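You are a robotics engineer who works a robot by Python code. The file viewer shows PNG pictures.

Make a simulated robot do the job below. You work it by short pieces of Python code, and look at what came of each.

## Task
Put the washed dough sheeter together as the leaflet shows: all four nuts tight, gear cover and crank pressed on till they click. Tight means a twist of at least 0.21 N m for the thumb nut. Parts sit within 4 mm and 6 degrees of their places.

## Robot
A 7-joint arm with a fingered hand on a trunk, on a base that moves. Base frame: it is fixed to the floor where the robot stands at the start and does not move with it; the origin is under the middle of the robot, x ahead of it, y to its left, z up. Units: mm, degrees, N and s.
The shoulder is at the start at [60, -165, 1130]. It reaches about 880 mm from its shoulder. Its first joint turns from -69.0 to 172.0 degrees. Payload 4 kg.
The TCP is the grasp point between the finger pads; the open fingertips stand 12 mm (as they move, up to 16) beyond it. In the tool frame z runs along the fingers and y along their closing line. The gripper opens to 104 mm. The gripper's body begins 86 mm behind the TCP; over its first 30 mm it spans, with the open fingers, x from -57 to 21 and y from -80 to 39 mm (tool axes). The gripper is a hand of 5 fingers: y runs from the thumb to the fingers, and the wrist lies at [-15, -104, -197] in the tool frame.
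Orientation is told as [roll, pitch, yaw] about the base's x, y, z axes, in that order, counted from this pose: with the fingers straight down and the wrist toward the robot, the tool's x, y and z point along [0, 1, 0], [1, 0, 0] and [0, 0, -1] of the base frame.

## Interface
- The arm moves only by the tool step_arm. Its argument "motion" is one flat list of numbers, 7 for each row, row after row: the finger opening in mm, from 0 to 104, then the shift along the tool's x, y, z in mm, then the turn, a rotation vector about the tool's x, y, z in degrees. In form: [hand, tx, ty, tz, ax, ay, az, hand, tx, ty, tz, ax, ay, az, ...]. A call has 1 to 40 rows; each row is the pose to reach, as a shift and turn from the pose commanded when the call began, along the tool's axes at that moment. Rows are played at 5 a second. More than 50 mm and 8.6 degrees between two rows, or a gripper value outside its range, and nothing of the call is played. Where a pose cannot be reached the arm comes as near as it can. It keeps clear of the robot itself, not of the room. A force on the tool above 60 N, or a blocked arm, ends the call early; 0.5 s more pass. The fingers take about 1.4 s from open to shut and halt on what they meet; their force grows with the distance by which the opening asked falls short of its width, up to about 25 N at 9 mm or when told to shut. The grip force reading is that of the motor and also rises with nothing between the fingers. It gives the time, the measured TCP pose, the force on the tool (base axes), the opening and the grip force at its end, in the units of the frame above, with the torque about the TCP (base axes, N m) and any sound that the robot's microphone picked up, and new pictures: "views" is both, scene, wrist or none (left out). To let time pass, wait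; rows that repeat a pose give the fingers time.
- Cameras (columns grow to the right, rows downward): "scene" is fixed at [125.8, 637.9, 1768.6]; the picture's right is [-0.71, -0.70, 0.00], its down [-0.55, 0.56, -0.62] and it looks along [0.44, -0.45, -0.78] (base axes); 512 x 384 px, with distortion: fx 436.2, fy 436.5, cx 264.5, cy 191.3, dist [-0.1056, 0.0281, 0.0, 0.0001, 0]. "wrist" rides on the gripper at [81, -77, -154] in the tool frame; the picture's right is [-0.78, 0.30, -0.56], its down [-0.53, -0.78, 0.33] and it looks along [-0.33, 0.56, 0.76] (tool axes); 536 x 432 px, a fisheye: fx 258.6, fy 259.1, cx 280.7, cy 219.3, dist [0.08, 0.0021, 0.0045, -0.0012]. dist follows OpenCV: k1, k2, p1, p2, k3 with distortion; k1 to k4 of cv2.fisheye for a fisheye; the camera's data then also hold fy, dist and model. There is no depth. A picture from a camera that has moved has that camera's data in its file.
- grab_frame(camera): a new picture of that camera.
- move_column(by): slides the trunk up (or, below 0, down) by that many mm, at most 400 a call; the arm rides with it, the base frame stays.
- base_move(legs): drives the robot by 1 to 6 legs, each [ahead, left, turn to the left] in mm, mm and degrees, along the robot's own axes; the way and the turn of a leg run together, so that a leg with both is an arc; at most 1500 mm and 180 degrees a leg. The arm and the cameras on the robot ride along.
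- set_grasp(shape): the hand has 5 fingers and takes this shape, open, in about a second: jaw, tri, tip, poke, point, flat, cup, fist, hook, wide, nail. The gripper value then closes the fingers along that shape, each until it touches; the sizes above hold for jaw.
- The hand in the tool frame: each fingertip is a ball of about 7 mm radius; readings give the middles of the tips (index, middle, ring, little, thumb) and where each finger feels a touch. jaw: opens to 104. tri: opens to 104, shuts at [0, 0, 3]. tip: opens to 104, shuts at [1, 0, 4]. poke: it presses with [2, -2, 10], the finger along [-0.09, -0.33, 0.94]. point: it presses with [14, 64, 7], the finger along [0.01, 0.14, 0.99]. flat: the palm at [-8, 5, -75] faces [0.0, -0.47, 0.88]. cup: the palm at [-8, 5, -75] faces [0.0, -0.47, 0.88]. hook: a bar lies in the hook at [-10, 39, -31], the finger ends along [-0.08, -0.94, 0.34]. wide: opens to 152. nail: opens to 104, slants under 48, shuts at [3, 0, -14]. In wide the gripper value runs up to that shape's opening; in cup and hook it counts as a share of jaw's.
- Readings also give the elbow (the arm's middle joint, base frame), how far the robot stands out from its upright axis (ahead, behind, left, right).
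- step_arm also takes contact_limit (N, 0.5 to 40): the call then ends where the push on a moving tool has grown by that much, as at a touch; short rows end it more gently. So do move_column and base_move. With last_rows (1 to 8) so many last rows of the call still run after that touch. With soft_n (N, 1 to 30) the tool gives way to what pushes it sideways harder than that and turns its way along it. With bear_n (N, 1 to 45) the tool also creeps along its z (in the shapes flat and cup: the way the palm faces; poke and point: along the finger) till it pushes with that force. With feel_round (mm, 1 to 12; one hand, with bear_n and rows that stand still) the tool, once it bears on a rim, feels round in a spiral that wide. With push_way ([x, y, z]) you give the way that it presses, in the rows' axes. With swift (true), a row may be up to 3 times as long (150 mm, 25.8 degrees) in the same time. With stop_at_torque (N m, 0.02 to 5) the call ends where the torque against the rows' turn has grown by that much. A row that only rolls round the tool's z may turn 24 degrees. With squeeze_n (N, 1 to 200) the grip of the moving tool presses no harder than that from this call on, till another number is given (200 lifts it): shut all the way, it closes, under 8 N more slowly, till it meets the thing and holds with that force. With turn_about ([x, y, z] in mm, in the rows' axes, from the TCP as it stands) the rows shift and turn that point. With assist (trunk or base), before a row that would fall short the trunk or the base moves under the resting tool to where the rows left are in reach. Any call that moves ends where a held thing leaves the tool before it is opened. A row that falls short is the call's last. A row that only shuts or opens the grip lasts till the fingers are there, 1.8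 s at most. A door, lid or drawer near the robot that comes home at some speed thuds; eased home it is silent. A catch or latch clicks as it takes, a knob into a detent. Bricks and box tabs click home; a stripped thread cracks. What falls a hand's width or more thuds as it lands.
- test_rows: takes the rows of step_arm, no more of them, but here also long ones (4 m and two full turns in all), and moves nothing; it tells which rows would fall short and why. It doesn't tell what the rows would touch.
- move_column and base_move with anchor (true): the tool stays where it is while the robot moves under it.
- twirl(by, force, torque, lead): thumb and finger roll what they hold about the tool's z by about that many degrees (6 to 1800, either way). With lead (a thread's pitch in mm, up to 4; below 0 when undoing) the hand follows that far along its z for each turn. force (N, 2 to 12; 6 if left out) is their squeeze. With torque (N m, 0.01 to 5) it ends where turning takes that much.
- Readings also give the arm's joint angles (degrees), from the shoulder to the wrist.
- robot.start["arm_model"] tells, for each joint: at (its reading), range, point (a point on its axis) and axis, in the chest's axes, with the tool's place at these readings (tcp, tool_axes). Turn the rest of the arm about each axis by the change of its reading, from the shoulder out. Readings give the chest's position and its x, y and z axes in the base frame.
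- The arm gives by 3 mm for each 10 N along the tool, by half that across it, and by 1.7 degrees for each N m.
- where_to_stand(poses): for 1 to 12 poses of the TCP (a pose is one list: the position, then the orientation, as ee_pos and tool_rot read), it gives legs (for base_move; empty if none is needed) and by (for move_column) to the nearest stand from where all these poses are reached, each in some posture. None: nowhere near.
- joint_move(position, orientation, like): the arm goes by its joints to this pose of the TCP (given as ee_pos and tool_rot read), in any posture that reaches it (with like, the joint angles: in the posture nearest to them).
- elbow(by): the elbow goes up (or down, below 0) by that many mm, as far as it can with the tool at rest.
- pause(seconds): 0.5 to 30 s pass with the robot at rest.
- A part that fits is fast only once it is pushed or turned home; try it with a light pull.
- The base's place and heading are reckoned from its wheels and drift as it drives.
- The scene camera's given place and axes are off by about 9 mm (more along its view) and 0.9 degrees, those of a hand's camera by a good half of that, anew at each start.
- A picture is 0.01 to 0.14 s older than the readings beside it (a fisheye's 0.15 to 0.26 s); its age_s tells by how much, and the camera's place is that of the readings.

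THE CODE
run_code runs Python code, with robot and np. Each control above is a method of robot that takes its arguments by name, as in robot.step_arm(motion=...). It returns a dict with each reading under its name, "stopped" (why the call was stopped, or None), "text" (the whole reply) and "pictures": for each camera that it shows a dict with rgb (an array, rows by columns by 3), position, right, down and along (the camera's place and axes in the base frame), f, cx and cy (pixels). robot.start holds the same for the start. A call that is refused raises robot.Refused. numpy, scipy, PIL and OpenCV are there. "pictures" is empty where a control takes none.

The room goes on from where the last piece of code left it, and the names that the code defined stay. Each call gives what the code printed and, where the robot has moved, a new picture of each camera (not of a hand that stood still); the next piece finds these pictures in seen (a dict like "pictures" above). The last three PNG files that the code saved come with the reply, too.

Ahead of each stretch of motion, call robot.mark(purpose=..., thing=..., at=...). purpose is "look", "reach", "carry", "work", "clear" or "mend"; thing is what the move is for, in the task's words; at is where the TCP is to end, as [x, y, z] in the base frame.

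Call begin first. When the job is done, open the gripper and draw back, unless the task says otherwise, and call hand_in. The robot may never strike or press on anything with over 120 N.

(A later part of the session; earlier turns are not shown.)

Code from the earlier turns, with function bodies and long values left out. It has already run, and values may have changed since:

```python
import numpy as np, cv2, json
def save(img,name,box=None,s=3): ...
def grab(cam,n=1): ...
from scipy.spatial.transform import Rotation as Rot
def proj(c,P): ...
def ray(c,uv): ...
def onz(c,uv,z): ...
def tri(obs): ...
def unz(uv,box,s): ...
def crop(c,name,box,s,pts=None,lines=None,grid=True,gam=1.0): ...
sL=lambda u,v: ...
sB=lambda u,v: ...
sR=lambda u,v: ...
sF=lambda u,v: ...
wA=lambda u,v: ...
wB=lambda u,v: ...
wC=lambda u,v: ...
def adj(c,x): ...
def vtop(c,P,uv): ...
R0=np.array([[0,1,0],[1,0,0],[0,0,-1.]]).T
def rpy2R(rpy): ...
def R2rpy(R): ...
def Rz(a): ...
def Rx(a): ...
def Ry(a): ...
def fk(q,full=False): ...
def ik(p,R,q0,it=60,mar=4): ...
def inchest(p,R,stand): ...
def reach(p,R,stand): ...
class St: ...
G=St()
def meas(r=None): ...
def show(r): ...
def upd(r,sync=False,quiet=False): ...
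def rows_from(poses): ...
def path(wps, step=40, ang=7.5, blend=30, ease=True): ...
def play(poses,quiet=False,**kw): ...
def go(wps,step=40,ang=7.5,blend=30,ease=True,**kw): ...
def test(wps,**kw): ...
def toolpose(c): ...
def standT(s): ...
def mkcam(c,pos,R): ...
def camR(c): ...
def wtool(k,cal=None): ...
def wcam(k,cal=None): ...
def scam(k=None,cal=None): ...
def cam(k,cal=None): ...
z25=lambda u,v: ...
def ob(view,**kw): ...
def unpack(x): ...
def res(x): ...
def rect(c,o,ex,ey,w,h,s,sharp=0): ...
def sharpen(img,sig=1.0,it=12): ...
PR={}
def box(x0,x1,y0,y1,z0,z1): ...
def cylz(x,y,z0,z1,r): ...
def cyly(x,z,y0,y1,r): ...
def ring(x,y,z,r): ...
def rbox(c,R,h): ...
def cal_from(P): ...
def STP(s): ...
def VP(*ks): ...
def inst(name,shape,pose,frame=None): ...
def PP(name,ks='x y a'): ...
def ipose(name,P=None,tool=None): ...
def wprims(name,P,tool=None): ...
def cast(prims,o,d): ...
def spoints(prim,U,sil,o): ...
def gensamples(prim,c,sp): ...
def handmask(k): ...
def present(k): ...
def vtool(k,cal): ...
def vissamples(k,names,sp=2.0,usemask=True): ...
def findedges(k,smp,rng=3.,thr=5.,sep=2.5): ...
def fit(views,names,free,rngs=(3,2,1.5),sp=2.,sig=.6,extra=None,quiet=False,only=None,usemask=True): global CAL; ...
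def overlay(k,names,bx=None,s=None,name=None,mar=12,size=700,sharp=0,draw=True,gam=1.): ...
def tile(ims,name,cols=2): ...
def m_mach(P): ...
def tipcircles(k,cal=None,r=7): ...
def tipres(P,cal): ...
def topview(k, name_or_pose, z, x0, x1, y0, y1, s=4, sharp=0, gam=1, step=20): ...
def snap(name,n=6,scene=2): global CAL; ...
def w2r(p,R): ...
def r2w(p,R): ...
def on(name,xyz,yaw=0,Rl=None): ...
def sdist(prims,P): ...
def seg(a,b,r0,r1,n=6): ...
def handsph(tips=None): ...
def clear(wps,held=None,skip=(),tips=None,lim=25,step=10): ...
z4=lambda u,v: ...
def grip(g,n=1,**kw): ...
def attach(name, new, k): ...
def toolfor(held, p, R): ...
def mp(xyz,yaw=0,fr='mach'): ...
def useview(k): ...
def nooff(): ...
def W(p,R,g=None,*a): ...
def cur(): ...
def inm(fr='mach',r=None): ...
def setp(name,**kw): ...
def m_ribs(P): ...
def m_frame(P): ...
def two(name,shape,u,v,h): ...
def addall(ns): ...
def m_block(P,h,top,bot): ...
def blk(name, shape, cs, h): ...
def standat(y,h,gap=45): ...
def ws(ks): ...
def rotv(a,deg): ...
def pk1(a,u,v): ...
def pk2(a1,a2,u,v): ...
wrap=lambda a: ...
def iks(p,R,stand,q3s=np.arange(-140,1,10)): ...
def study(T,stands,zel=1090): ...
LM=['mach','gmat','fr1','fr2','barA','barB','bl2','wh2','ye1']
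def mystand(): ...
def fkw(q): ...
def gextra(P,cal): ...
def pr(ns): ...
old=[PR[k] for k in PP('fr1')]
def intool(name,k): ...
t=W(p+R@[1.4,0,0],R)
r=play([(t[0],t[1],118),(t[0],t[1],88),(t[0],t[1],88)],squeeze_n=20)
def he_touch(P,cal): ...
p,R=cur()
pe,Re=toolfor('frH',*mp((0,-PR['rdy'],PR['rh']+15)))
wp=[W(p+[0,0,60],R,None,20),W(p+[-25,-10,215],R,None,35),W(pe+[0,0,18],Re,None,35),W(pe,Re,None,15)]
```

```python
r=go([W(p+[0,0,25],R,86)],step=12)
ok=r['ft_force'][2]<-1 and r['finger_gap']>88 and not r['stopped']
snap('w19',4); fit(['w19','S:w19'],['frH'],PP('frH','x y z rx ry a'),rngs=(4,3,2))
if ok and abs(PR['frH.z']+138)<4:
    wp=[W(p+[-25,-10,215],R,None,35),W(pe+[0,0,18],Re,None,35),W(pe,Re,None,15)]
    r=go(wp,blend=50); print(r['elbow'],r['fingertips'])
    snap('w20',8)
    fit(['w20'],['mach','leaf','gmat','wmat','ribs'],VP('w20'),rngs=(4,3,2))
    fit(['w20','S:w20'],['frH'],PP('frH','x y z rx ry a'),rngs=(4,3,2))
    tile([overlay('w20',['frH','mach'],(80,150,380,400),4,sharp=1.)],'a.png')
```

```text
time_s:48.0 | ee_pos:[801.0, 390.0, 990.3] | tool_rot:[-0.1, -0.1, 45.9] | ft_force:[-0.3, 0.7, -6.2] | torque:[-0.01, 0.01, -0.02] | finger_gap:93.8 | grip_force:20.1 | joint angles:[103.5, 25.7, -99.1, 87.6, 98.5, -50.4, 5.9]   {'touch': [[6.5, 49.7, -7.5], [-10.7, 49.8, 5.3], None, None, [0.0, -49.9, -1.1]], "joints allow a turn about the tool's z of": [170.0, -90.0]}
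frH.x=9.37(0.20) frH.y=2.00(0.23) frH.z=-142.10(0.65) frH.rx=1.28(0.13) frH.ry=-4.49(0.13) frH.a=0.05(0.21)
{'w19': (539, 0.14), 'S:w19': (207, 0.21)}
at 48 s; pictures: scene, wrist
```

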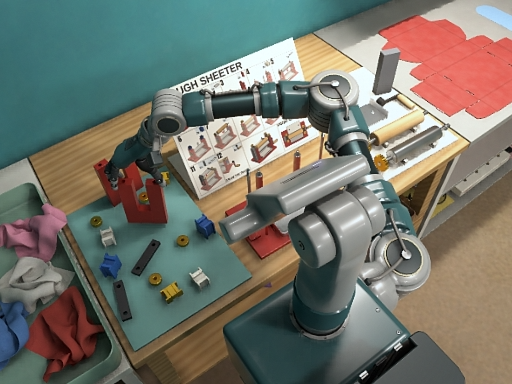

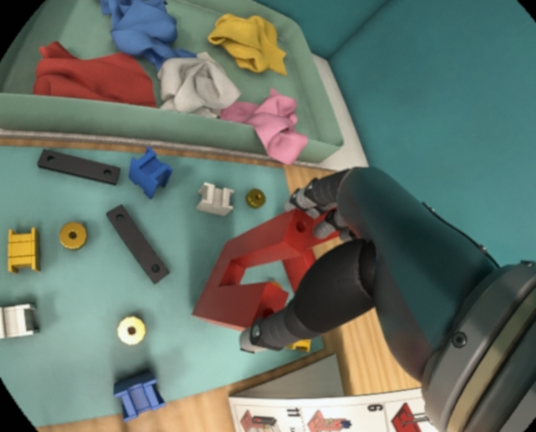

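```python
print(G.last['fingertips'])
robot.mark(purpose='mend',thing='side frame',at=list(map(float,p)))
useview('w18'); G.views['w19']['inst']=list(G.scene)
pf,Rf=ipose('fr1')
go([W(*toolfor('frH',pf+[0,0,5],Rf))],step=10,ang=3)
r=go([W(*toolfor('frH',pf+[0,0,-5],Rf))],step=3,contact_limit=6,ease=False)
r=grip(112,1)
G.scene=[n for n in G.scene if n!='frH']+['fr1c']; inst('fr1c','frame',[PR['fr1.'+k] for k in'x y z rx ry a'.split()],'tab')
snap('w20',4)
fit(['w20'],[n for n in LM if n!='fr1']+['leaf','bl1','wh1'],VP('w20'),rngs=(3,2))
fit(['w20','S:w20'],['fr1c'],PP('fr1c'),rngs=(4,3,2)); print(intool('fr1c','w20'))
```

```text
[[5.8, 55.2, 3.7], [-11.1, 55.5, 3.8], [-27.9, 48.4, 0.4], [-42.8, 48.7, -14.7], [-0.5, -56.2, 2.4]]
offset [ 1.58 -2.79  2.41] [-0.1  -0.13 -0.42]
time_s:48.9 | ee_pos:[802.5, 392.1, 974.4] | tool_rot:[-1.4, 4.4, 46.5] | ft_force:[-0.7, -0.1, -6.2] | torque:[-0.02, -0.01, -0.01] | finger_gap:93.8 | grip_force:19.7 | joint angles:[103.3, 22.6, -100.4, 84.8, 98.3, -53.6, 5.0]   {'touch': [[6.4, 48.7, -8.0], [-10.5, 49.5, 4.4], None, None, [1.6, -49.7, -1.0]], "joints allow a turn about the tool's z of": [150.0, -80.0]}
time_s:50.0 | ee_pos:[802.8, 392.3, 973.9] | tool_rot:[-1.3, 4.7, 46.5] | ft_force:[0.1, -0.1, -2.5] | torque:[0.08, -0.09, -0.03] | finger_gap:94.7 | grip_force:20.0 | joint angles:[103.2, 22.4, -100.2, 84.3, 98.6, -54.0, 4.7] | STOP: stopped in row 3: the force on the tool changed by as much as was asked; the commanded pose now lies on the row's line, as far along as the tool got {'touch': [[7.1, 48.9, -7.6], [-10.7, 49.7, 5.0], None, None, [-0.2, -50.1, -0.1]], "joints allow a turn about the tool's z of": [150.0, -80.0], 'stopped in row 3': "the force on the tool changed by as much as was asked; the commanded pose now lies on the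 row's line, as far along as the tool got"}
time_s:51.8 | ee_pos:[801.2, 391.5, 973.4] | tool_rot:[-1.2, 4.8, 46.3] | ft_force:[-0.3, 0.2, -0.5] | torque:[0.0, 0.0, 0.0] | finger_gap:112.8 | grip_force:0.0 | joint angles:[103.1, 22.3, -100.3, 84.2, 98.6, -54.1, 4.7]   {'mean force': [0.17, 0.36, -0.09], "joints allow a turn about the tool's z of": [150.0, -80.0]}
v_w20_0=2.12(0.13) v_w20_1=-1.70(0.16) v_w20_2=0.34(0.15) v_w20_3=-0.18(0.05) v_w20_4=0.08(0.05) v_w20_5=-0.14(0.02)
{'w20': (2048, 0.31)}
fr1c.x=804.68(0.13) fr1c.y=386.22(0.07) fr1c.a=47.26(0.16)
{'w20': (584, 0.12), 'S:w20': (214, 0.21)}
[  11.48    1.89 -142.83    1.25   -5.01    0.8 ]
at 52 s; pictures: scene, wrist
```

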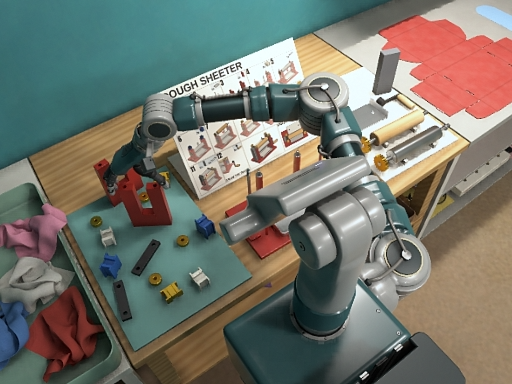

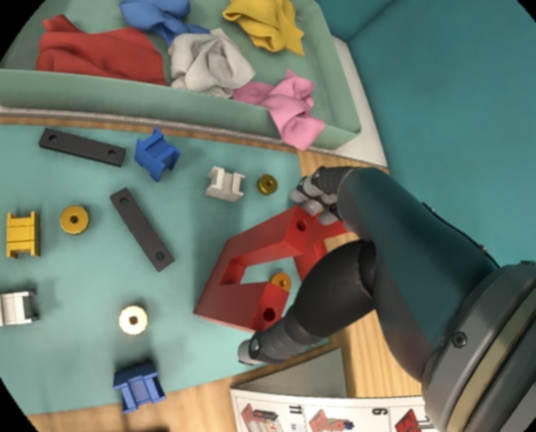

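```python
_path=path
def path(wps,step=40,ang=7.5,blend=30,ease=True):
    ps=_path(wps,step,ang,blend,ease); gs=[G.grip]+[w[2] for w in wps if len(w)>2 and w[2] is not None]; out=[]
    # never ramp the opening: each row asks for the next waypoint's value
    for p,R,g in ps:
        if len(set(gs))==1: out.append((p,R,gs[0])); continue
        prev=out[-1][2] if out else G.grip
        if abs(g-prev)<1e-6 or any(abs(g-x)<1e-6 for x in gs): out.append((p,R,g if any(abs(g-x)<1e-6 for x in gs) else prev)); continue
        nxt=[b for a,b in zip(gs[:-1],gs[1:]) if min(a,b)<g<max(a,b)]; out.append((p,R,nxt[0] if prev not in nxt else prev))
    return out
useview('w20')
r=go([W(*on('fr1c',(0,2,134.5),Rl=Ry(-3)),112)],step=8,ang=4)
r=grip(80,2,squeeze_n=25); print(r['fingertips'])
p,R=cur(); r=go([W(p+[0,0,25],R)],step=12); print(r['fingertips'])
G.scene=[n for n in G.scene if n!='fr1c']+['frH']; setp('frH',x=-7,y=-2,z=-135,rx=0,ry=3,a=0)
snap('w21',4); fit(['w21'],[n for n in LM if n!='fr1']+['leaf','bl1','wh1'],VP('w21'),rngs=(3,2))
fit(['w21','S:w21'],['frH'],PP('frH','x y z rx ry a'),rngs=(6,4,3,2))
tile([overlay('w21',['frH'],(130,130,380,400),3,sharp=1.),overlay('S:w21',['frH'],(85,110,195,225),7)],'a.png')
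```

```text
offset [ 0.56 -2.14 -1.37] [-0.23  0.19 -0.25]
time_s:52.9 | ee_pos:[801.2, 390.3, 965.2] | tool_rot:[-0.1, -3.3, 47.3] | ft_force:[0.0, 1.0, 0.2] | torque:[-0.01, -0.01, -0.03] | finger_gap:110.9 | grip_force:0.1 | joint angles:[99.8, 27.5, -99.0, 89.6, 95.2, -45.6, 5.0]   {"joints allow a turn about the tool's z of": [180.0, -100.0]}
time_s:54.0 | ee_pos:[800.8, 389.1, 965.1] | tool_rot:[-0.1, -3.4, 47.3] | ft_force:[-0.1, -1.0, 3.3] | torque:[0.04, -0.02, 0.02] | finger_gap:104.2 | grip_force:4.8 | joint angles:[99.9, 27.5, -98.8, 89.4, 95.5, -45.8, 4.8]   {'mean force': [-0.15, 0.19, 1.44], 'touch': [[6.1, 52.0, -8.8], [-10.8, 50.8, 4.1], None, None, [1.2, -48.2, -14.6]], "joints allow a turn about the tool's z of": [180.0, -100.0]}
[[6.4, 60.5, 1.9], [-10.6, 56.9, 3.9], [-27.2, 53.0, 0.1], [-42.1, 52.7, -17.0], [-0.5, -58.7, 1.4]]
time_s:55.6 | ee_pos:[800.7, 391.2, 989.0] | tool_rot:[-0.1, -3.3, 47.3] | ft_force:[-0.2, -0.2, 0.1] | torque:[0.0, 0.0, 0.01] | finger_gap:91.2 | grip_force:5.1 | joint angles:[101.6, 27.4, -97.1, 89.1, 97.1, -48.4, 4.5] | STOP: stopped in row 4: the held thing left the tool; the commanded pose is now the measured one {'touch': [None, None, None, None, [0.3, -39.1, 10.1]], "joints allow a turn about the tool's z of": [170.0, -100.0], 'stopped in row 4': 'the held thing left the tool; the commanded pose is now the measured one'}
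[[5.3, 48.2, 5.8], [-10.0, 47.0, 3.7], [-27.3, 45.5, 0.0], [-42.7, 47.2, -14.1], [0.0, -45.5, 5.5]]
v_w21_0=0.70(0.14) v_w21_1=-2.25(0.17) v_w21_2=0.35(0.16) v_w21_3=-0.21(0.05) v_w21_4=0.13(0.05) v_w21_5=-0.13(0.02)
{'w21': (1914, 0.28)}
frH.x=-9.21(0.50) frH.y=5.39(0.36) frH.z=-131.64(1.29) frH.rx=0.07(0.22) frH.ry=2.65(0.25) frH.a=-1.26(0.31)
{'w21': (251, 0.13), 'S:w21': (84, 0.85)}
at 56 s; pictures: scene, wrist, a.png
```

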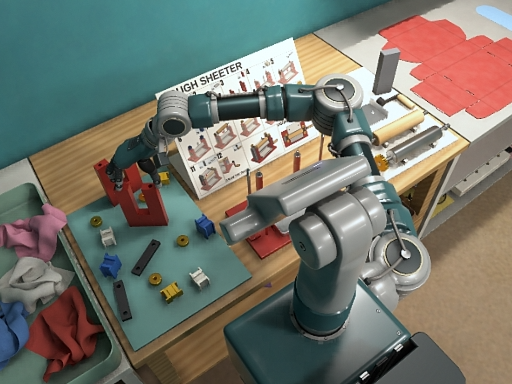

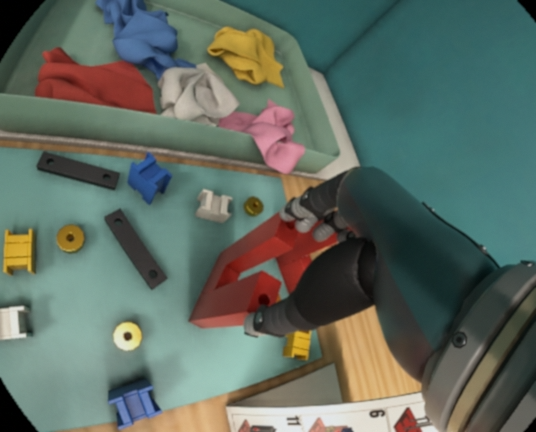

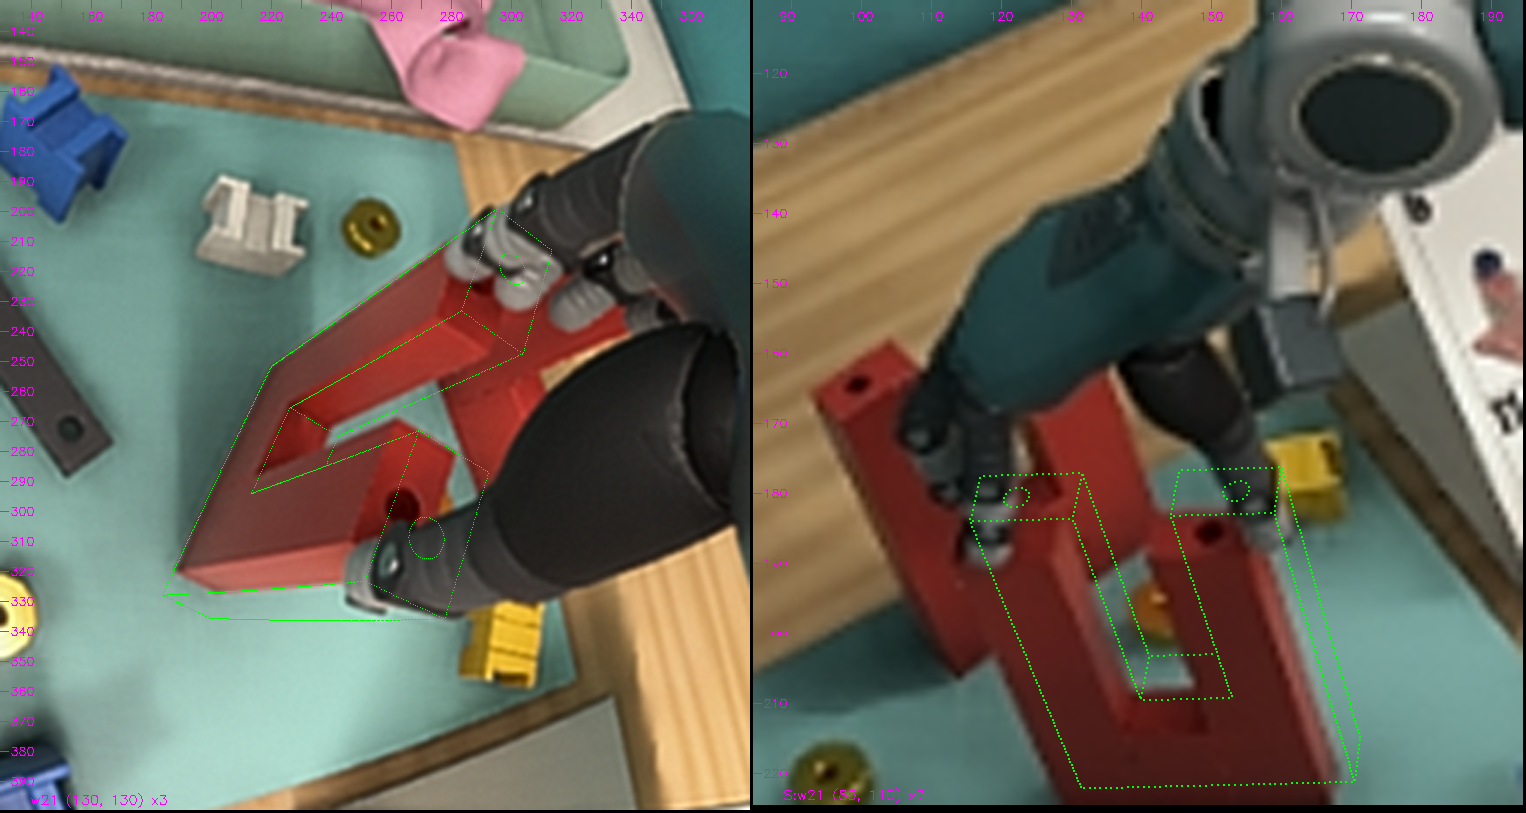

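```python
G.scene=[n for n in G.scene if n!='frH']+['fr1d']; p0,R0_=ipose('fr1c'); q=p0+R0_@[8,0,0]; inst('fr1d','frame',[q[0],q[1],0,0,0,46],'tab'); G.views['w21']['inst']=list(G.scene)
fit(['w21','S:w21'],['fr1d'],PP('fr1d','x y z rx ry a'),rngs=(7,5,3,2)); print(intool('fr1d','w21'))
tile([overlay('w21',['fr1d'],(130,130,380,400),3,sharp=1.),overlay('S:w21',['fr1d'],(85,140,195,245),7)],'a.png')
```

```text
fr1d.x=811.34(0.32) fr1d.y=394.63(0.15) fr1d.z=0.17(0.73) fr1d.rx=0.08(0.12) fr1d.ry=-0.14(0.15) fr1d.a=45.91(0.17)
{'w21': (524, 0.13), 'S:w21': (202, 0.15)}
[   2.96   -1.32 -160.4     0.13    2.89   -1.39]
at 56 s; pictures: a.png
```

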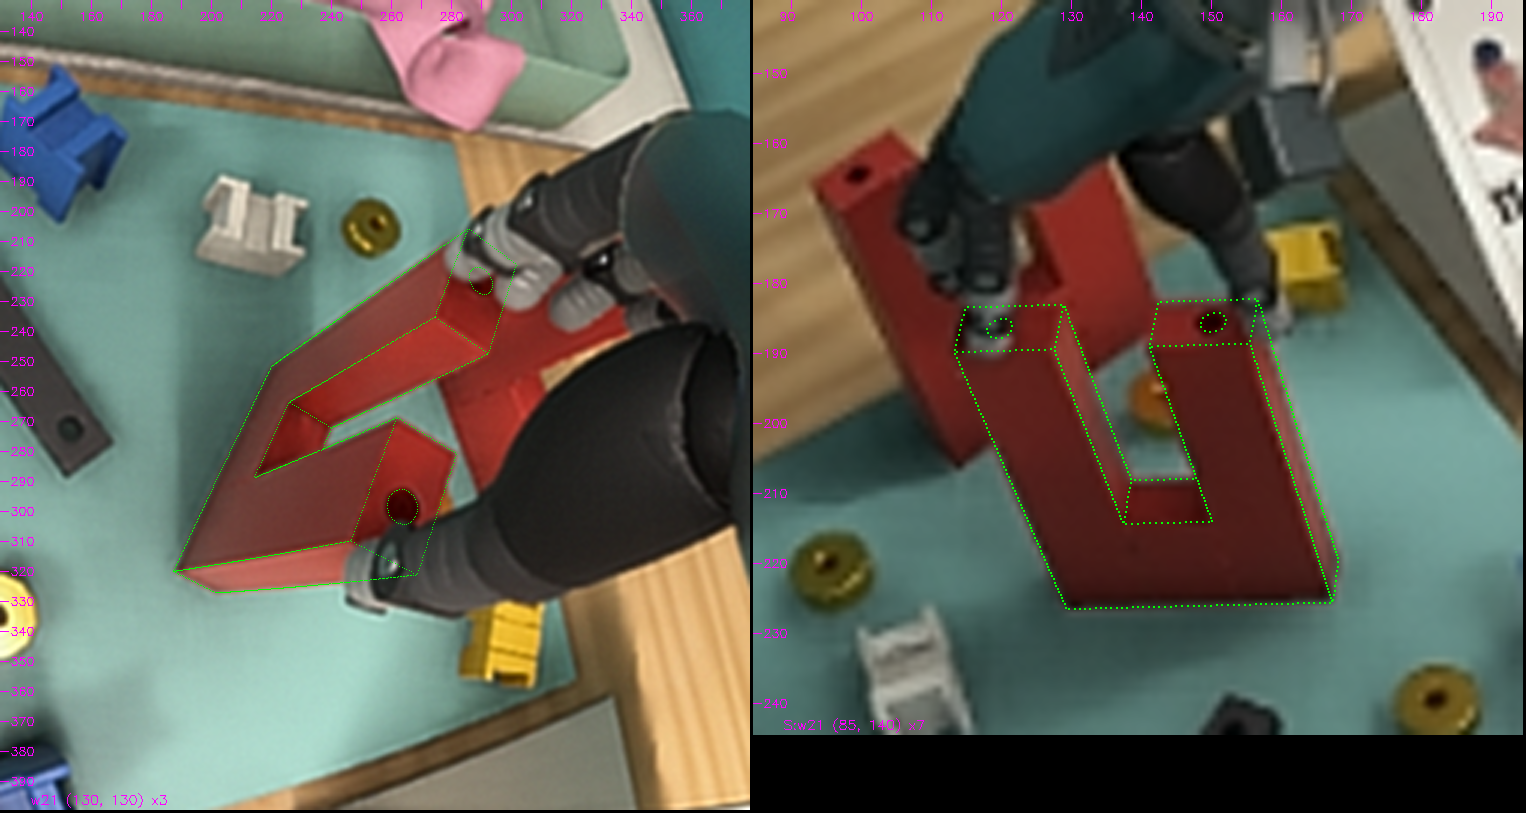

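```python
useview('w21'); p,R=cur()
robot.mark(purpose='mend',thing='side frame',at=list(map(float,on('fr1d',(33,0,134))[0])))
go([W(p+[0,0,14],R,92),W(*on('fr1d',(33,2,180)),92)],step=14,blend=6)
r=robot.set_grasp(shape='tri'); upd(r); G.grip=104.; print(r['fingertips'])
r=grip(46,2); print(r['fingertips'])
snap('w22',4); fit(['w22'],[n for n in LM if n!='fr1']+['leaf','bl1','wh1','fr1d'],VP('w22'),rngs=(3,2)); print(intool('fr1d','w22'))
tile([crop(cam('w22'),None,(200,150,400,380),3,lines=tipcircles('w22'),gam=.7),crop(cam('S:w22'),None,(85,110,195,225),7,lines=tipcircles('S:w22'),gam=.7)],'a.png')
```

```text
offset [ 0.68 -1.58  0.42] [-0.22  0.17 -0.1 ]
time_s:57.6 | ee_pos:[831.7, 422.3, 1008.9] | tool_rot:[0.4, -0.4, 45.9] | ft_force:[1.2, -0.4, -0.1] | torque:[0.02, 0.03, 0.02] | finger_gap:95.1 | grip_force:0.0 | joint angles:[102.3, 18.3, -95.1, 77.2, 100.0, -54.0, 3.0]   {"joints allow a turn about the tool's z of": [140.0, -60.0]}
time_s:58.5 | ee_pos:[831.7, 422.4, 1008.9] | tool_rot:[0.4, -0.5, 45.9] | ft_force:[-0.2, -0.4, -0.4] | torque:[-0.01, 0.02, 0.0] | finger_gap:98.0 | grip_force:0.0 | joint angles:[102.3, 18.4, -95.2, 77.3, 99.9, -53.9, 3.0]   
[[9.8, 57.8, 3.4], [-8.5, 57.9, 4.7], [-25.1, -7.8, -49.9], [-36.1, -9.3, -56.8], [-0.2, -59.2, 1.5]]
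time_s:60.3 | ee_pos:[831.7, 422.5, 1008.9] | tool_rot:[0.4, -0.5, 45.9] | ft_force:[-0.1, -1.1, 0.0] | torque:[0.0, 0.05, -0.01] | finger_gap:46.3 | grip_force:0.1 | joint angles:[102.3, 18.3, -95.1, 77.3, 99.9, -53.9, 3.0]   {'mean force': [-0.03, 0.18, 0.11], "joints allow a turn about the tool's z of": [140.0, -60.0]}
[[9.2, 30.0, 3.9], [-9.6, 30.0, 3.7], [-24.7, -7.3, -55.5], [-37.5, -9.2, -61.7], [0.0, -31.0, 2.8]]
v_w22_0=0.88(0.12) v_w22_1=-1.39(0.09) v_w22_2=0.05(0.16) v_w22_3=-0.21(0.03) v_w22_4=0.06(0.04) v_w22_5=-0.09(0.03)
{'w22': (2021, 0.24)}
[ -33.53   -2.18 -179.97   -0.14    0.18   -0.02]
at 60 s; pictures: scene, wrist, a.png
```

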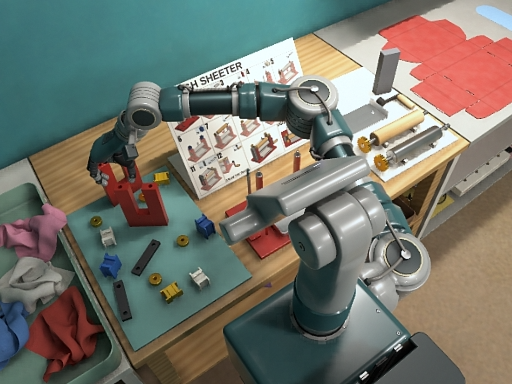

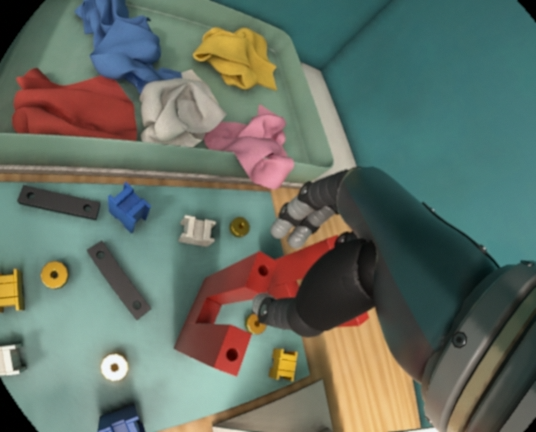

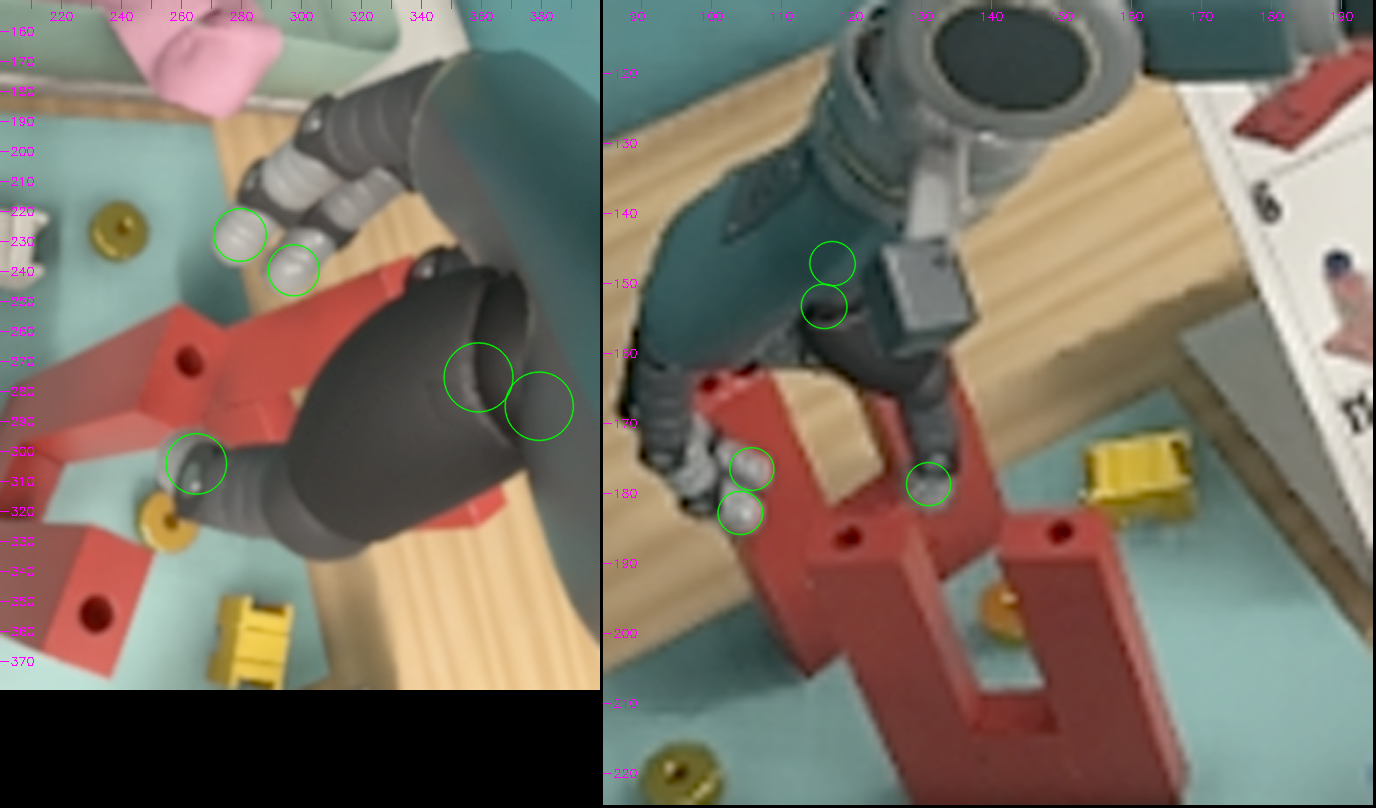

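```python
useview('w22')
r=go([W(*on('fr1d',(32.5,0,135)),46)],step=15); print(inm('fr1d'))
if 'touch' not in r:
    r=grip(22,4,squeeze_n=25); print(r['fingertips'])
    snap('w23',4); fit(['w23'],[n for n in LM if n!='fr1']+['leaf','bl1','wh1'],VP('w23'),rngs=(3,2))
    inst('fr1e','frame',[PR['fr1d.'+k] for k in'x y z rx ry a'.split()],'tab'); G.views['w23']['inst']=[n if n!='fr1d' else 'fr1e' for n in G.scene]
    fit(['w23','S:w23'],['fr1e'],PP('fr1e','x y z rx ry a'),rngs=(4,3,2)); print(intool('fr1e','w23'))
    tile([overlay('w23',['fr1e'],(130,130,380,400),3,sharp=1.),overlay('S:w23',['fr1e'],(85,130,195,245),7)],'a.png')
```

```text
offset [ 0.84 -1.8   0.5 ] [ 0.01  0.14 -0.08]
time_s:61.6 | ee_pos:[831.5, 420.8, 963.7] | tool_rot:[-0.1, -0.5, 45.8] | ft_force:[0.5, 0.0, 0.1] | torque:[0.05, 0.02, 0.0] | finger_gap:46.7 | grip_force:0.1 | joint angles:[99.5, 18.6, -98.4, 78.6, 97.2, -49.2, 4.0]   {'touch': [None, None, None, None, [0.1, -47.0, -14.0]], "joints allow a turn about the tool's z of": [140.0, -70.0]}
[ 32.22   1.72 134.21  -0.18  -0.36  -0.01]
at 62 s; pictures: scene, wrist
```

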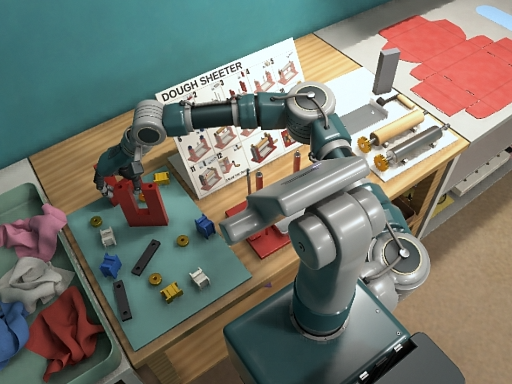

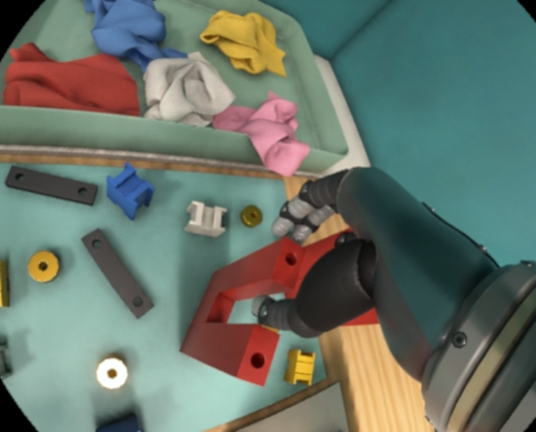

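```python
r=grip(22,4,squeeze_n=25); print(r['fingertips'])
snap('w23',4); fit(['w23'],[n for n in LM if n!='fr1']+['leaf','bl1','wh1'],VP('w23'),rngs=(3,2))
inst('fr1e','frame',[PR['fr1d.'+k] for k in'x y z rx ry a'.split()],'tab'); G.views['w23']['inst']=[n if n!='fr1d' else 'fr1e' for n in G.scene]
fit(['w23','S:w23'],['fr1e'],PP('fr1e','x y z rx ry a'),rngs=(4,3,2)); print(intool('fr1e','w23'))
tile([overlay('w23',['fr1e'],(130,130,380,400),3,sharp=1.),overlay('S:w23',['fr1e'],(85,130,195,245),7)],'a.png')
```

```text
time_s:63.3 | ee_pos:[831.6, 420.4, 963.6] | tool_rot:[-0.1, -0.5, 45.8] | ft_force:[0.3, -1.0, 0.6] | torque:[-0.01, -0.02, -0.01] | finger_gap:27.6 | grip_force:16.6 | joint angles:[99.5, 18.6, -98.4, 78.6, 97.2, -49.2, 3.9]   {'mean force': [-0.09, -0.06, -0.03], 'touch': [[8.8, 18.2, 4.5], [-9.2, 17.8, 4.3], None, None, [-0.2, -16.4, 2.7]], "joints allow a turn about the tool's z of": [140.0, -70.0]}
[[8.3, 22.4, 4.4], [-8.6, 23.1, 3.6], [-25.5, -6.2, -63.8], [-36.8, -5.6, -70.3], [0.4, -20.4, 3.2]]
v_w23_0=2.28(0.17) v_w23_1=-1.52(0.16) v_w23_2=0.50(0.15) v_w23_3=-0.17(0.05) v_w23_4=0.03(0.05) v_w23_5=-0.10(0.03)
{'w23': (1446, 0.3)}
fr1e.x=811.19(0.20) fr1e.y=394.31(0.15) fr1e.z=0.80(0.45) fr1e.rx=-0.02(0.10) fr1e.ry=-0.29(0.09) fr1e.a=45.68(0.18)
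{'w23': (514, 0.11), 'S:w23': (199, 0.17)}
[ -33.51    1.13 -133.84    0.15   -0.03   -0.18]
at 63 s; pictures: scene, wrist, a.png
```

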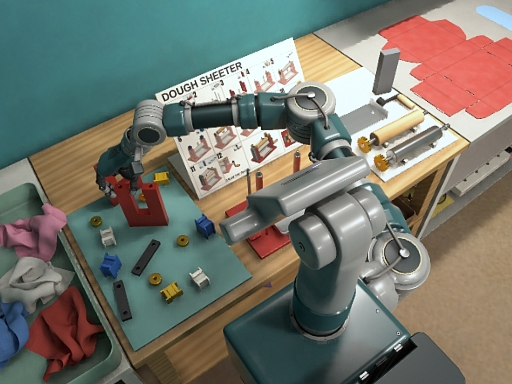

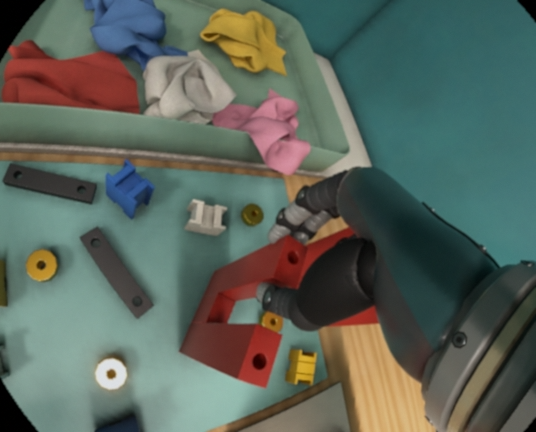

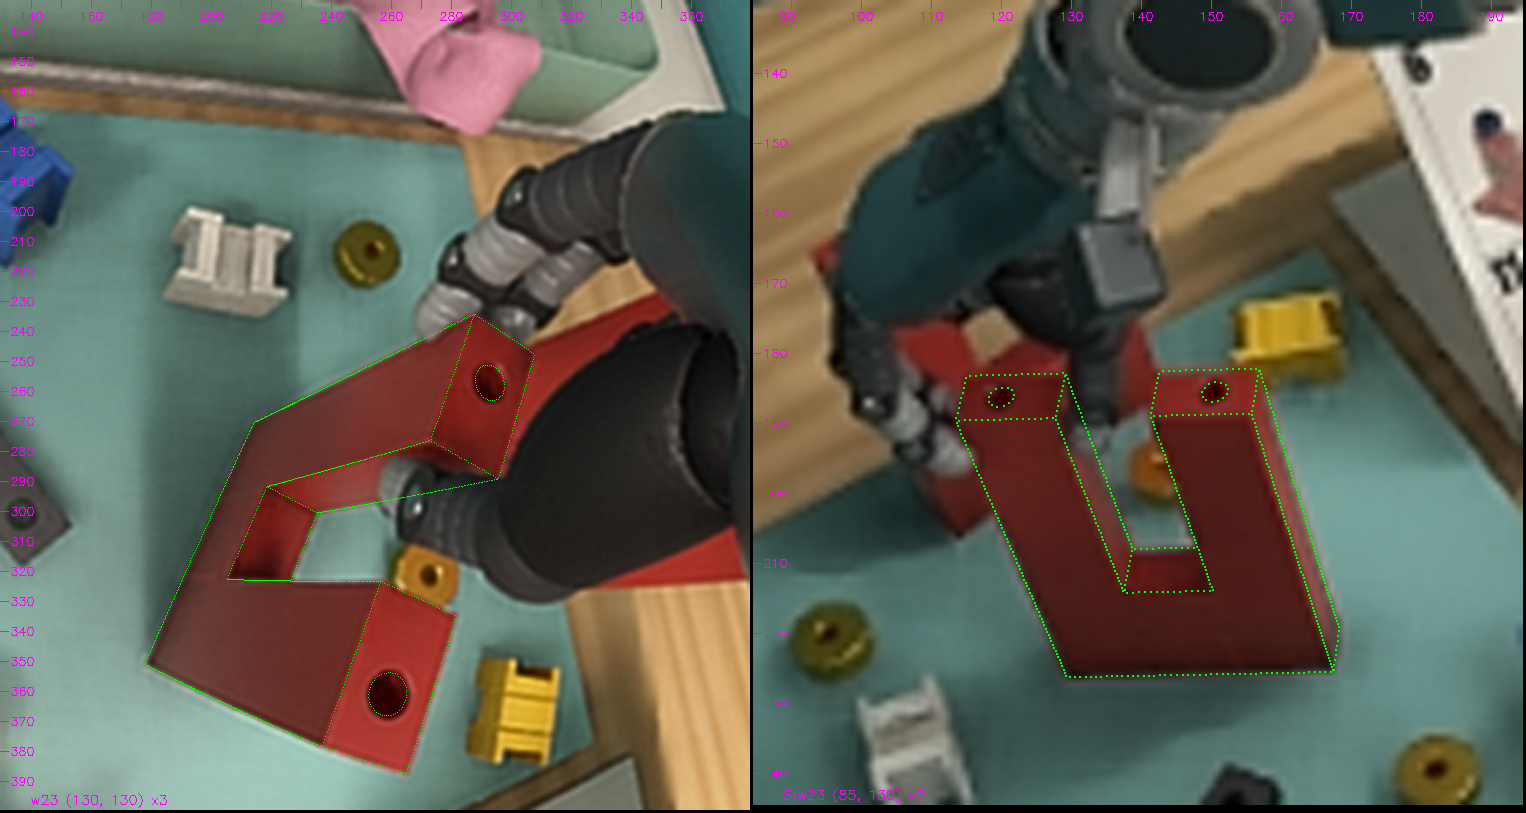

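```python
r=grip(12,3,squeeze_n=30)
if r['grip_force']>20:
    p,R=cur(); robot.mark(purpose='carry',thing='side frame',at=list(map(float,on('mach',(33,-110,135))[0])))
    r=go([W(p+[0,0,25],R)],step=12); print(r['fingertips'])
    attach('fr1e','frH','w23'); G.scene=[n for n in G.scene if n!='fr1d']
    snap('w24',4); fit(['w24'],[n for n in LM if n!='fr1']+['leaf','bl1','wh1'],VP('w24'),rngs=(3,2))
    fit(['w24','S:w24'],['frH'],PP('frH','x y z rx ry a'),rngs=(6,4,3,2))
    tile([overlay('w24',['frH'],(130,130,380,400),3,sharp=1.),overlay('S:w24',['frH'],(85,120,195,235),7)],'a.png')
```

```text
time_s:64.2 | ee_pos:[832.5, 420.8, 964.1] | tool_rot:[-0.1, -0.2, 46.0] | ft_force:[0.2, 0.0, 0.9] | torque:[0.1, -0.1, 0.03] | finger_gap:24.5 | grip_force:17.3 | joint angles:[99.4, 18.5, -98.3, 78.3, 97.5, -49.5, 3.5]   {'mean force': [-0.12, -0.53, -0.04], 'touch': [[6.9, 18.5, 8.1], [-9.5, 19.1, 4.0], None, None, [1.2, -14.3, 3.6]], "joints allow a turn about the tool's z of": [140.0, -70.0]}
at 64 s; pictures: scene, wrist
```

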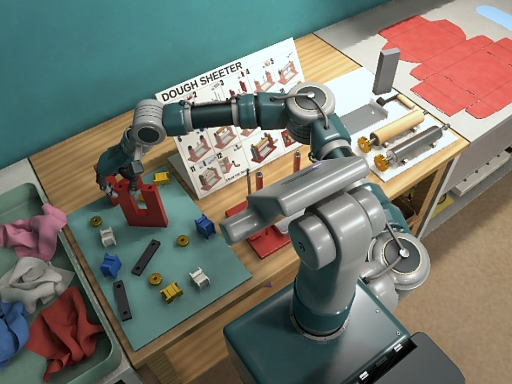

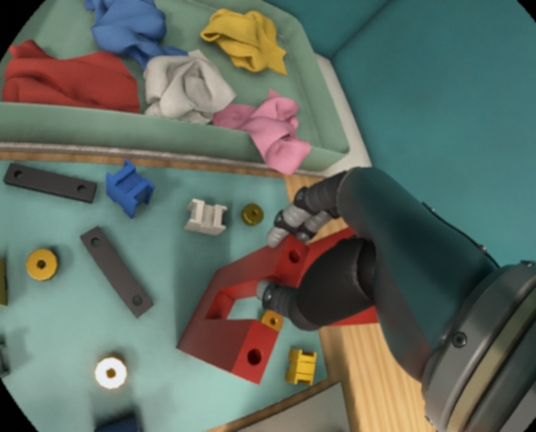

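```python
print(G.last['text'])
snap('w24',4); fit(['w24'],[n for n in LM if n!='fr1']+['leaf','bl1','wh1'],VP('w24'),rngs=(3,2))
inst('fr1f','frame',[PR['fr1e.'+k] for k in'x y z rx ry a'.split()],'tab'); G.views['w24']['inst']=[n if n!='fr1d' else 'fr1f' for n in G.scene]
fit(['w24','S:w24'],['fr1f'],PP('fr1f','x y z rx ry a'),rngs=(5,4,3,2)); print(intool('fr1f','w24'))
tile([overlay('w24',['fr1f'],(220,170,350,340),5,sharp=1.),overlay('S:w24',['fr1f'],(85,140,175,235),8)],'a.png')
```

```text
time_s: 64.2
ee_pos: [832.5, 420.8, 964.1]
tool_rot: [-0.1, -0.2, 46.0]
ft_force: [0.2, 0.0, 0.9]
mean force: [-0.12, -0.53, -0.04]
torque: [0.1, -0.1, 0.03]
finger_gap: 24.5
grip_force: 17.3
shape: tri
fingertips: [[8.1, 18.3, 4.0], [-10.3, 22.4, 4.3], [-25.6, -3.5, -65.2], [-36.8, -5.6, -70.3], [1.7, -20.0, 3.3]]
touch: [[6.9, 18.5, 8.1], [-9.5, 19.1, 4.0], -, -, [1.2, -14.3, 3.6]]
joint angles: [99.4, 18.5, -98.3, 78.3, 97.5, -49.5, 3.5]
elbow: [540.6, 112.1, 1176.2]
joints allow a turn about the tool's z of: [140.0, -70.0]
trunk travel left (down, up): [-623.0, 287.0]
robot x, y, heading: [205.7, 426.7, -10.2]
stands out: [681.0, 240.0, 240.0, 327.0]
chest position: [210.2, 425.5, 1127.0]
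chest axes: [[0.9843, -0.1767, -0.0034], [0.1767, 0.9843, 0.0014], [0.0031, -0.002, 1.0]]
v_w24_0=1.50(0.16) v_w24_1=-1.85(0.16) v_w24_2=0.25(0.15) v_w24_3=-0.14(0.05) v_w24_4=0.04(0.05) v_w24_5=-0.07(0.03)
{'w24': (1444, 0.26)}
fr1f.x=810.88(0.23) fr1f.y=396.18(0.16) fr1f.z=1.44(0.51) fr1f.rx=-0.01(0.10) fr1f.ry=-0.23(0.09) fr1f.a=41.89(0.19)
{'w24': (500, 0.12), 'S:w24': (197, 0.26)}
[ -32.      3.   -133.37    0.12   -0.13   -4.08]
at 64 s; pictures: a.png
```

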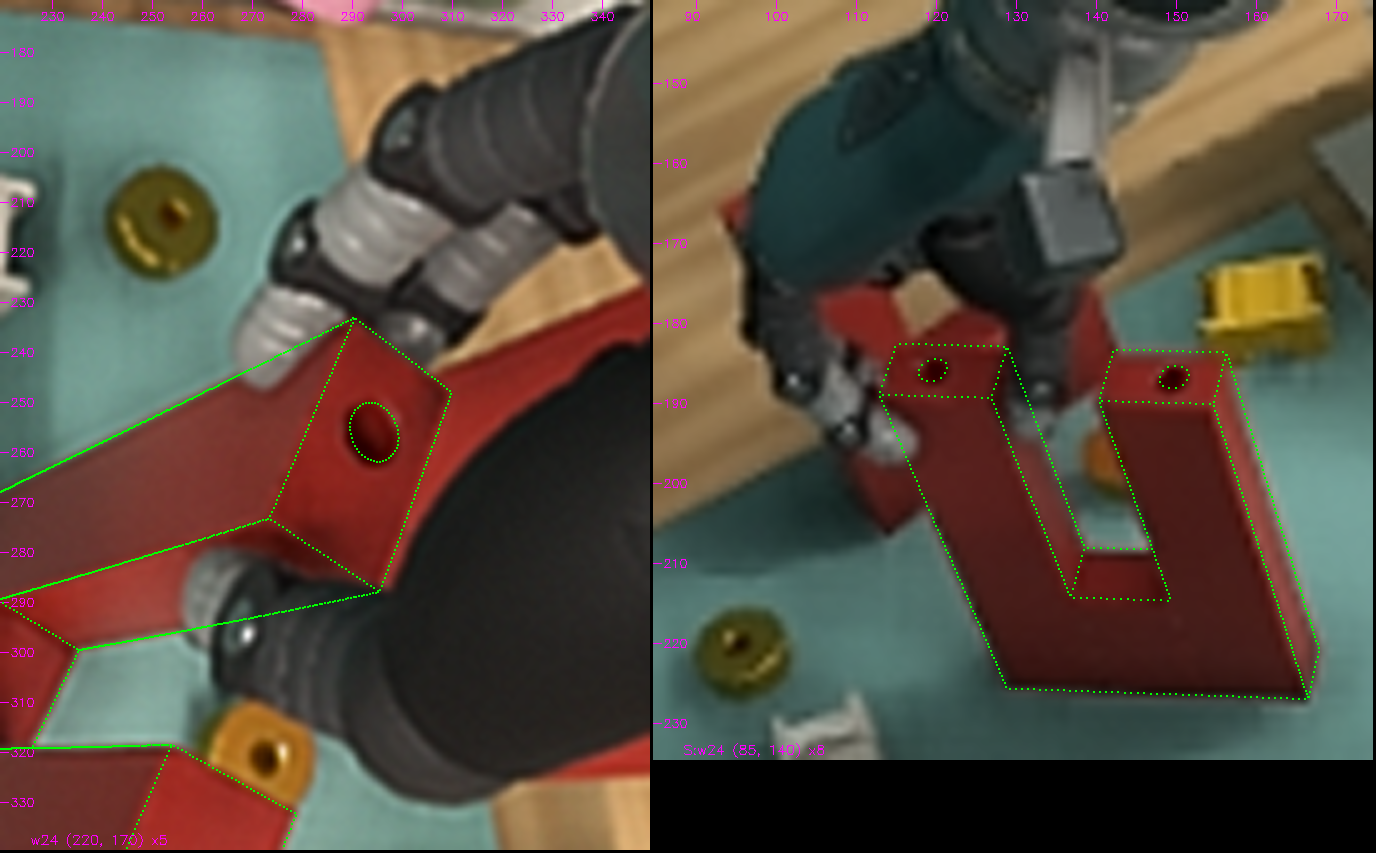

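```python
TILT=Rx(-40); GP=np.array([33,2.4,135])
T={'fr1':on('fr1f',GP,Rl=TILT),'fr1up':on('fr1f',GP+[0,0,200],Rl=TILT),'frR':on('mach',GP+[0,-110,0],Rl=TILT),'frRup':on('mach',GP+[0,-110,200],Rl=TILT),'fr2':on('fr2',GP,Rl=TILT),'frL':on('mach',GP+[0,110,0],Rl=TILT),'frLup':on('mach',GP+[0,110,200],Rl=TILT)}
study(T,[mystand()])
wp=[W(*T[k]) for k in['fr1','fr1up','frRup','frR']]; test(wp)
```

```text
[ 211.  422.  -10. 1127.]
  fr1     n6 m27 [115, 6, -120, 95, 54, -55, 44] el[544, 178, 1262]
  fr1up   n11 m27 [139, 5, -120, 85, 91, -51, 18] el[466, 199, 1376]
  frR     n10 m11 [127, 76, -130, 133, 42, -89, 45] el[266, -87, 1175]
  frRup   n8 m16 [151, 68, -120, 120, 68, -99, 26] el[263, -69, 1246]
  fr2     n5 m34 [100, 13, -110, 64, 130, -30, -83] el[555, 132, 1180]
  frL     n4 m16 [129, 24, -130, 128, 70, -91, 86] el[470, 84, 1316]
  frLup   n5 m19 [151, 29, -120, 116, 90, -96, 57] el[370, 76, 1389]
every row is in reach
fingertips at the last pose, as now bent (base frame): [[608.0, -14.0, 962.0], [609.0, -29.0, 974.0], [589.0, 9.0, 1036.0], [585.0, 4.0, 1048.0], [568.0, -11.0, 967.0]]
at 64 s; pictures: scene, wrist
```

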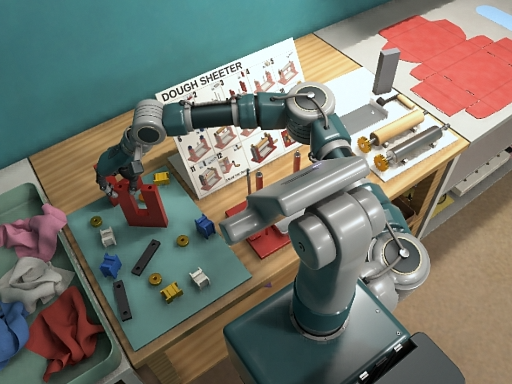

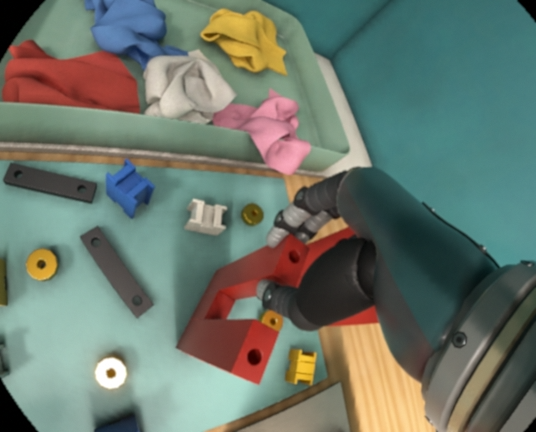

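```python
robot.mark(purpose='mend',thing='side frame',at=list(map(float,T['fr1'][0])))
r=grip(42,1)
G.scene=[n if n!='fr1d' else 'fr1g' for n in G.scene]; inst('fr1g','frame',[PR['fr1f.x'],PR['fr1f.y'],0,0,0,PR['fr1f.a']],'tab')
LML=[n for n in LM if n!='fr1']+['leaf','bl1','wh1']
snap('w25',3); fit(['w25'],LML,VP('w25'),rngs=(3,2),quiet=True); fit(['w25','S:w25'],['fr1g'],PP('fr1g'),rngs=(5,3,2)); useview('w25')
r=go([W(*on('fr1g',GP+[-.7,0,0],Rl=TILT),42)],ang=6); print(inm('fr1g'),r['fingertips'])
snap('w26',4); fit(['w26'],LML,VP('w26'),rngs=(4,3,2)); fit(['w26','S:w26'],['fr1g'],PP('fr1g'),rngs=(4,3,2))
def tipsin(name,k):
    p,R=ipose(name,PR,wtool(k)); tp,tR=wtool(k); return (tp+np.array(G.views[k]['r']['fingertips'])@tR.T-p)@R
print(tipsin('fr1g','w26'))
tile([overlay('w26',['fr1g'],(60,130,380,420),3,sharp=1.)],'a.png')
```

```text
time_s:65.7 | ee_pos:[832.4, 420.5, 964.3] | tool_rot:[0.0, 0.0, 45.9] | ft_force:[0.1, -0.5, 0.2] | torque:[0.0, -0.02, 0.01] | finger_gap:43.9 | grip_force:0.1 | joint angles:[99.5, 18.4, -98.3, 78.1, 97.6, -49.7, 3.5]   {'mean force': [-0.09, 0.16, -0.09], "joints allow a turn about the tool's z of": [140.0, -70.0]}
fr1g.x=810.72(0.09) fr1g.y=395.99(0.06) fr1g.a=41.54(0.12)
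{'w25': (544, 0.15), 'S:w25': (209, 0.18)}
offset [ 1.75 -2.49  0.51] [-0.31  0.26 -0.05]
time_s:67.7 | ee_pos:[830.3, 422.4, 964.2] | tool_rot:[-40.1, -0.2, 41.6] | ft_force:[-0.8, 0.6, -0.9] | torque:[0.03, -0.01, -0.03] | finger_gap:41.8 | grip_force:0.2 | joint angles:[110.6, 8.0, -114.4, 95.5, 51.2, -59.8, 41.3]   {"joints allow a turn about the tool's z of": [120.0, -120.0]}
[ 31.41   4.52 134.96 -40.1   -0.2    0.16] [[8.5, 27.5, 4.0], [-9.3, 27.8, 3.8], [-25.0, -6.9, -55.2], [-36.4, -7.7, -61.2], [0.5, -29.5, 2.9]]
v_w26_0=1.22(0.11) v_w26_1=-0.75(0.12) v_w26_2=2.35(0.11) v_w26_3=0.30(0.04) v_w26_4=0.31(0.04) v_w26_5=-0.17(0.03)
{'w26': (1945, 0.36)}
fr1g.x=810.59(0.15) fr1g.y=396.57(0.11) fr1g.a=41.08(0.25)
{'w26': (576, 0.28), 'S:w26': (47, 0.15)}
[[ 60.02   8.03 128.64]
 [ 60.36  -5.52 140.18]
 [ 25.31  19.91 195.46]
 [ 24.5   14.97 207.36]
 [  3.03   2.24 134.4 ]]
at 68 s; pictures: scene, wrist, a.png
```

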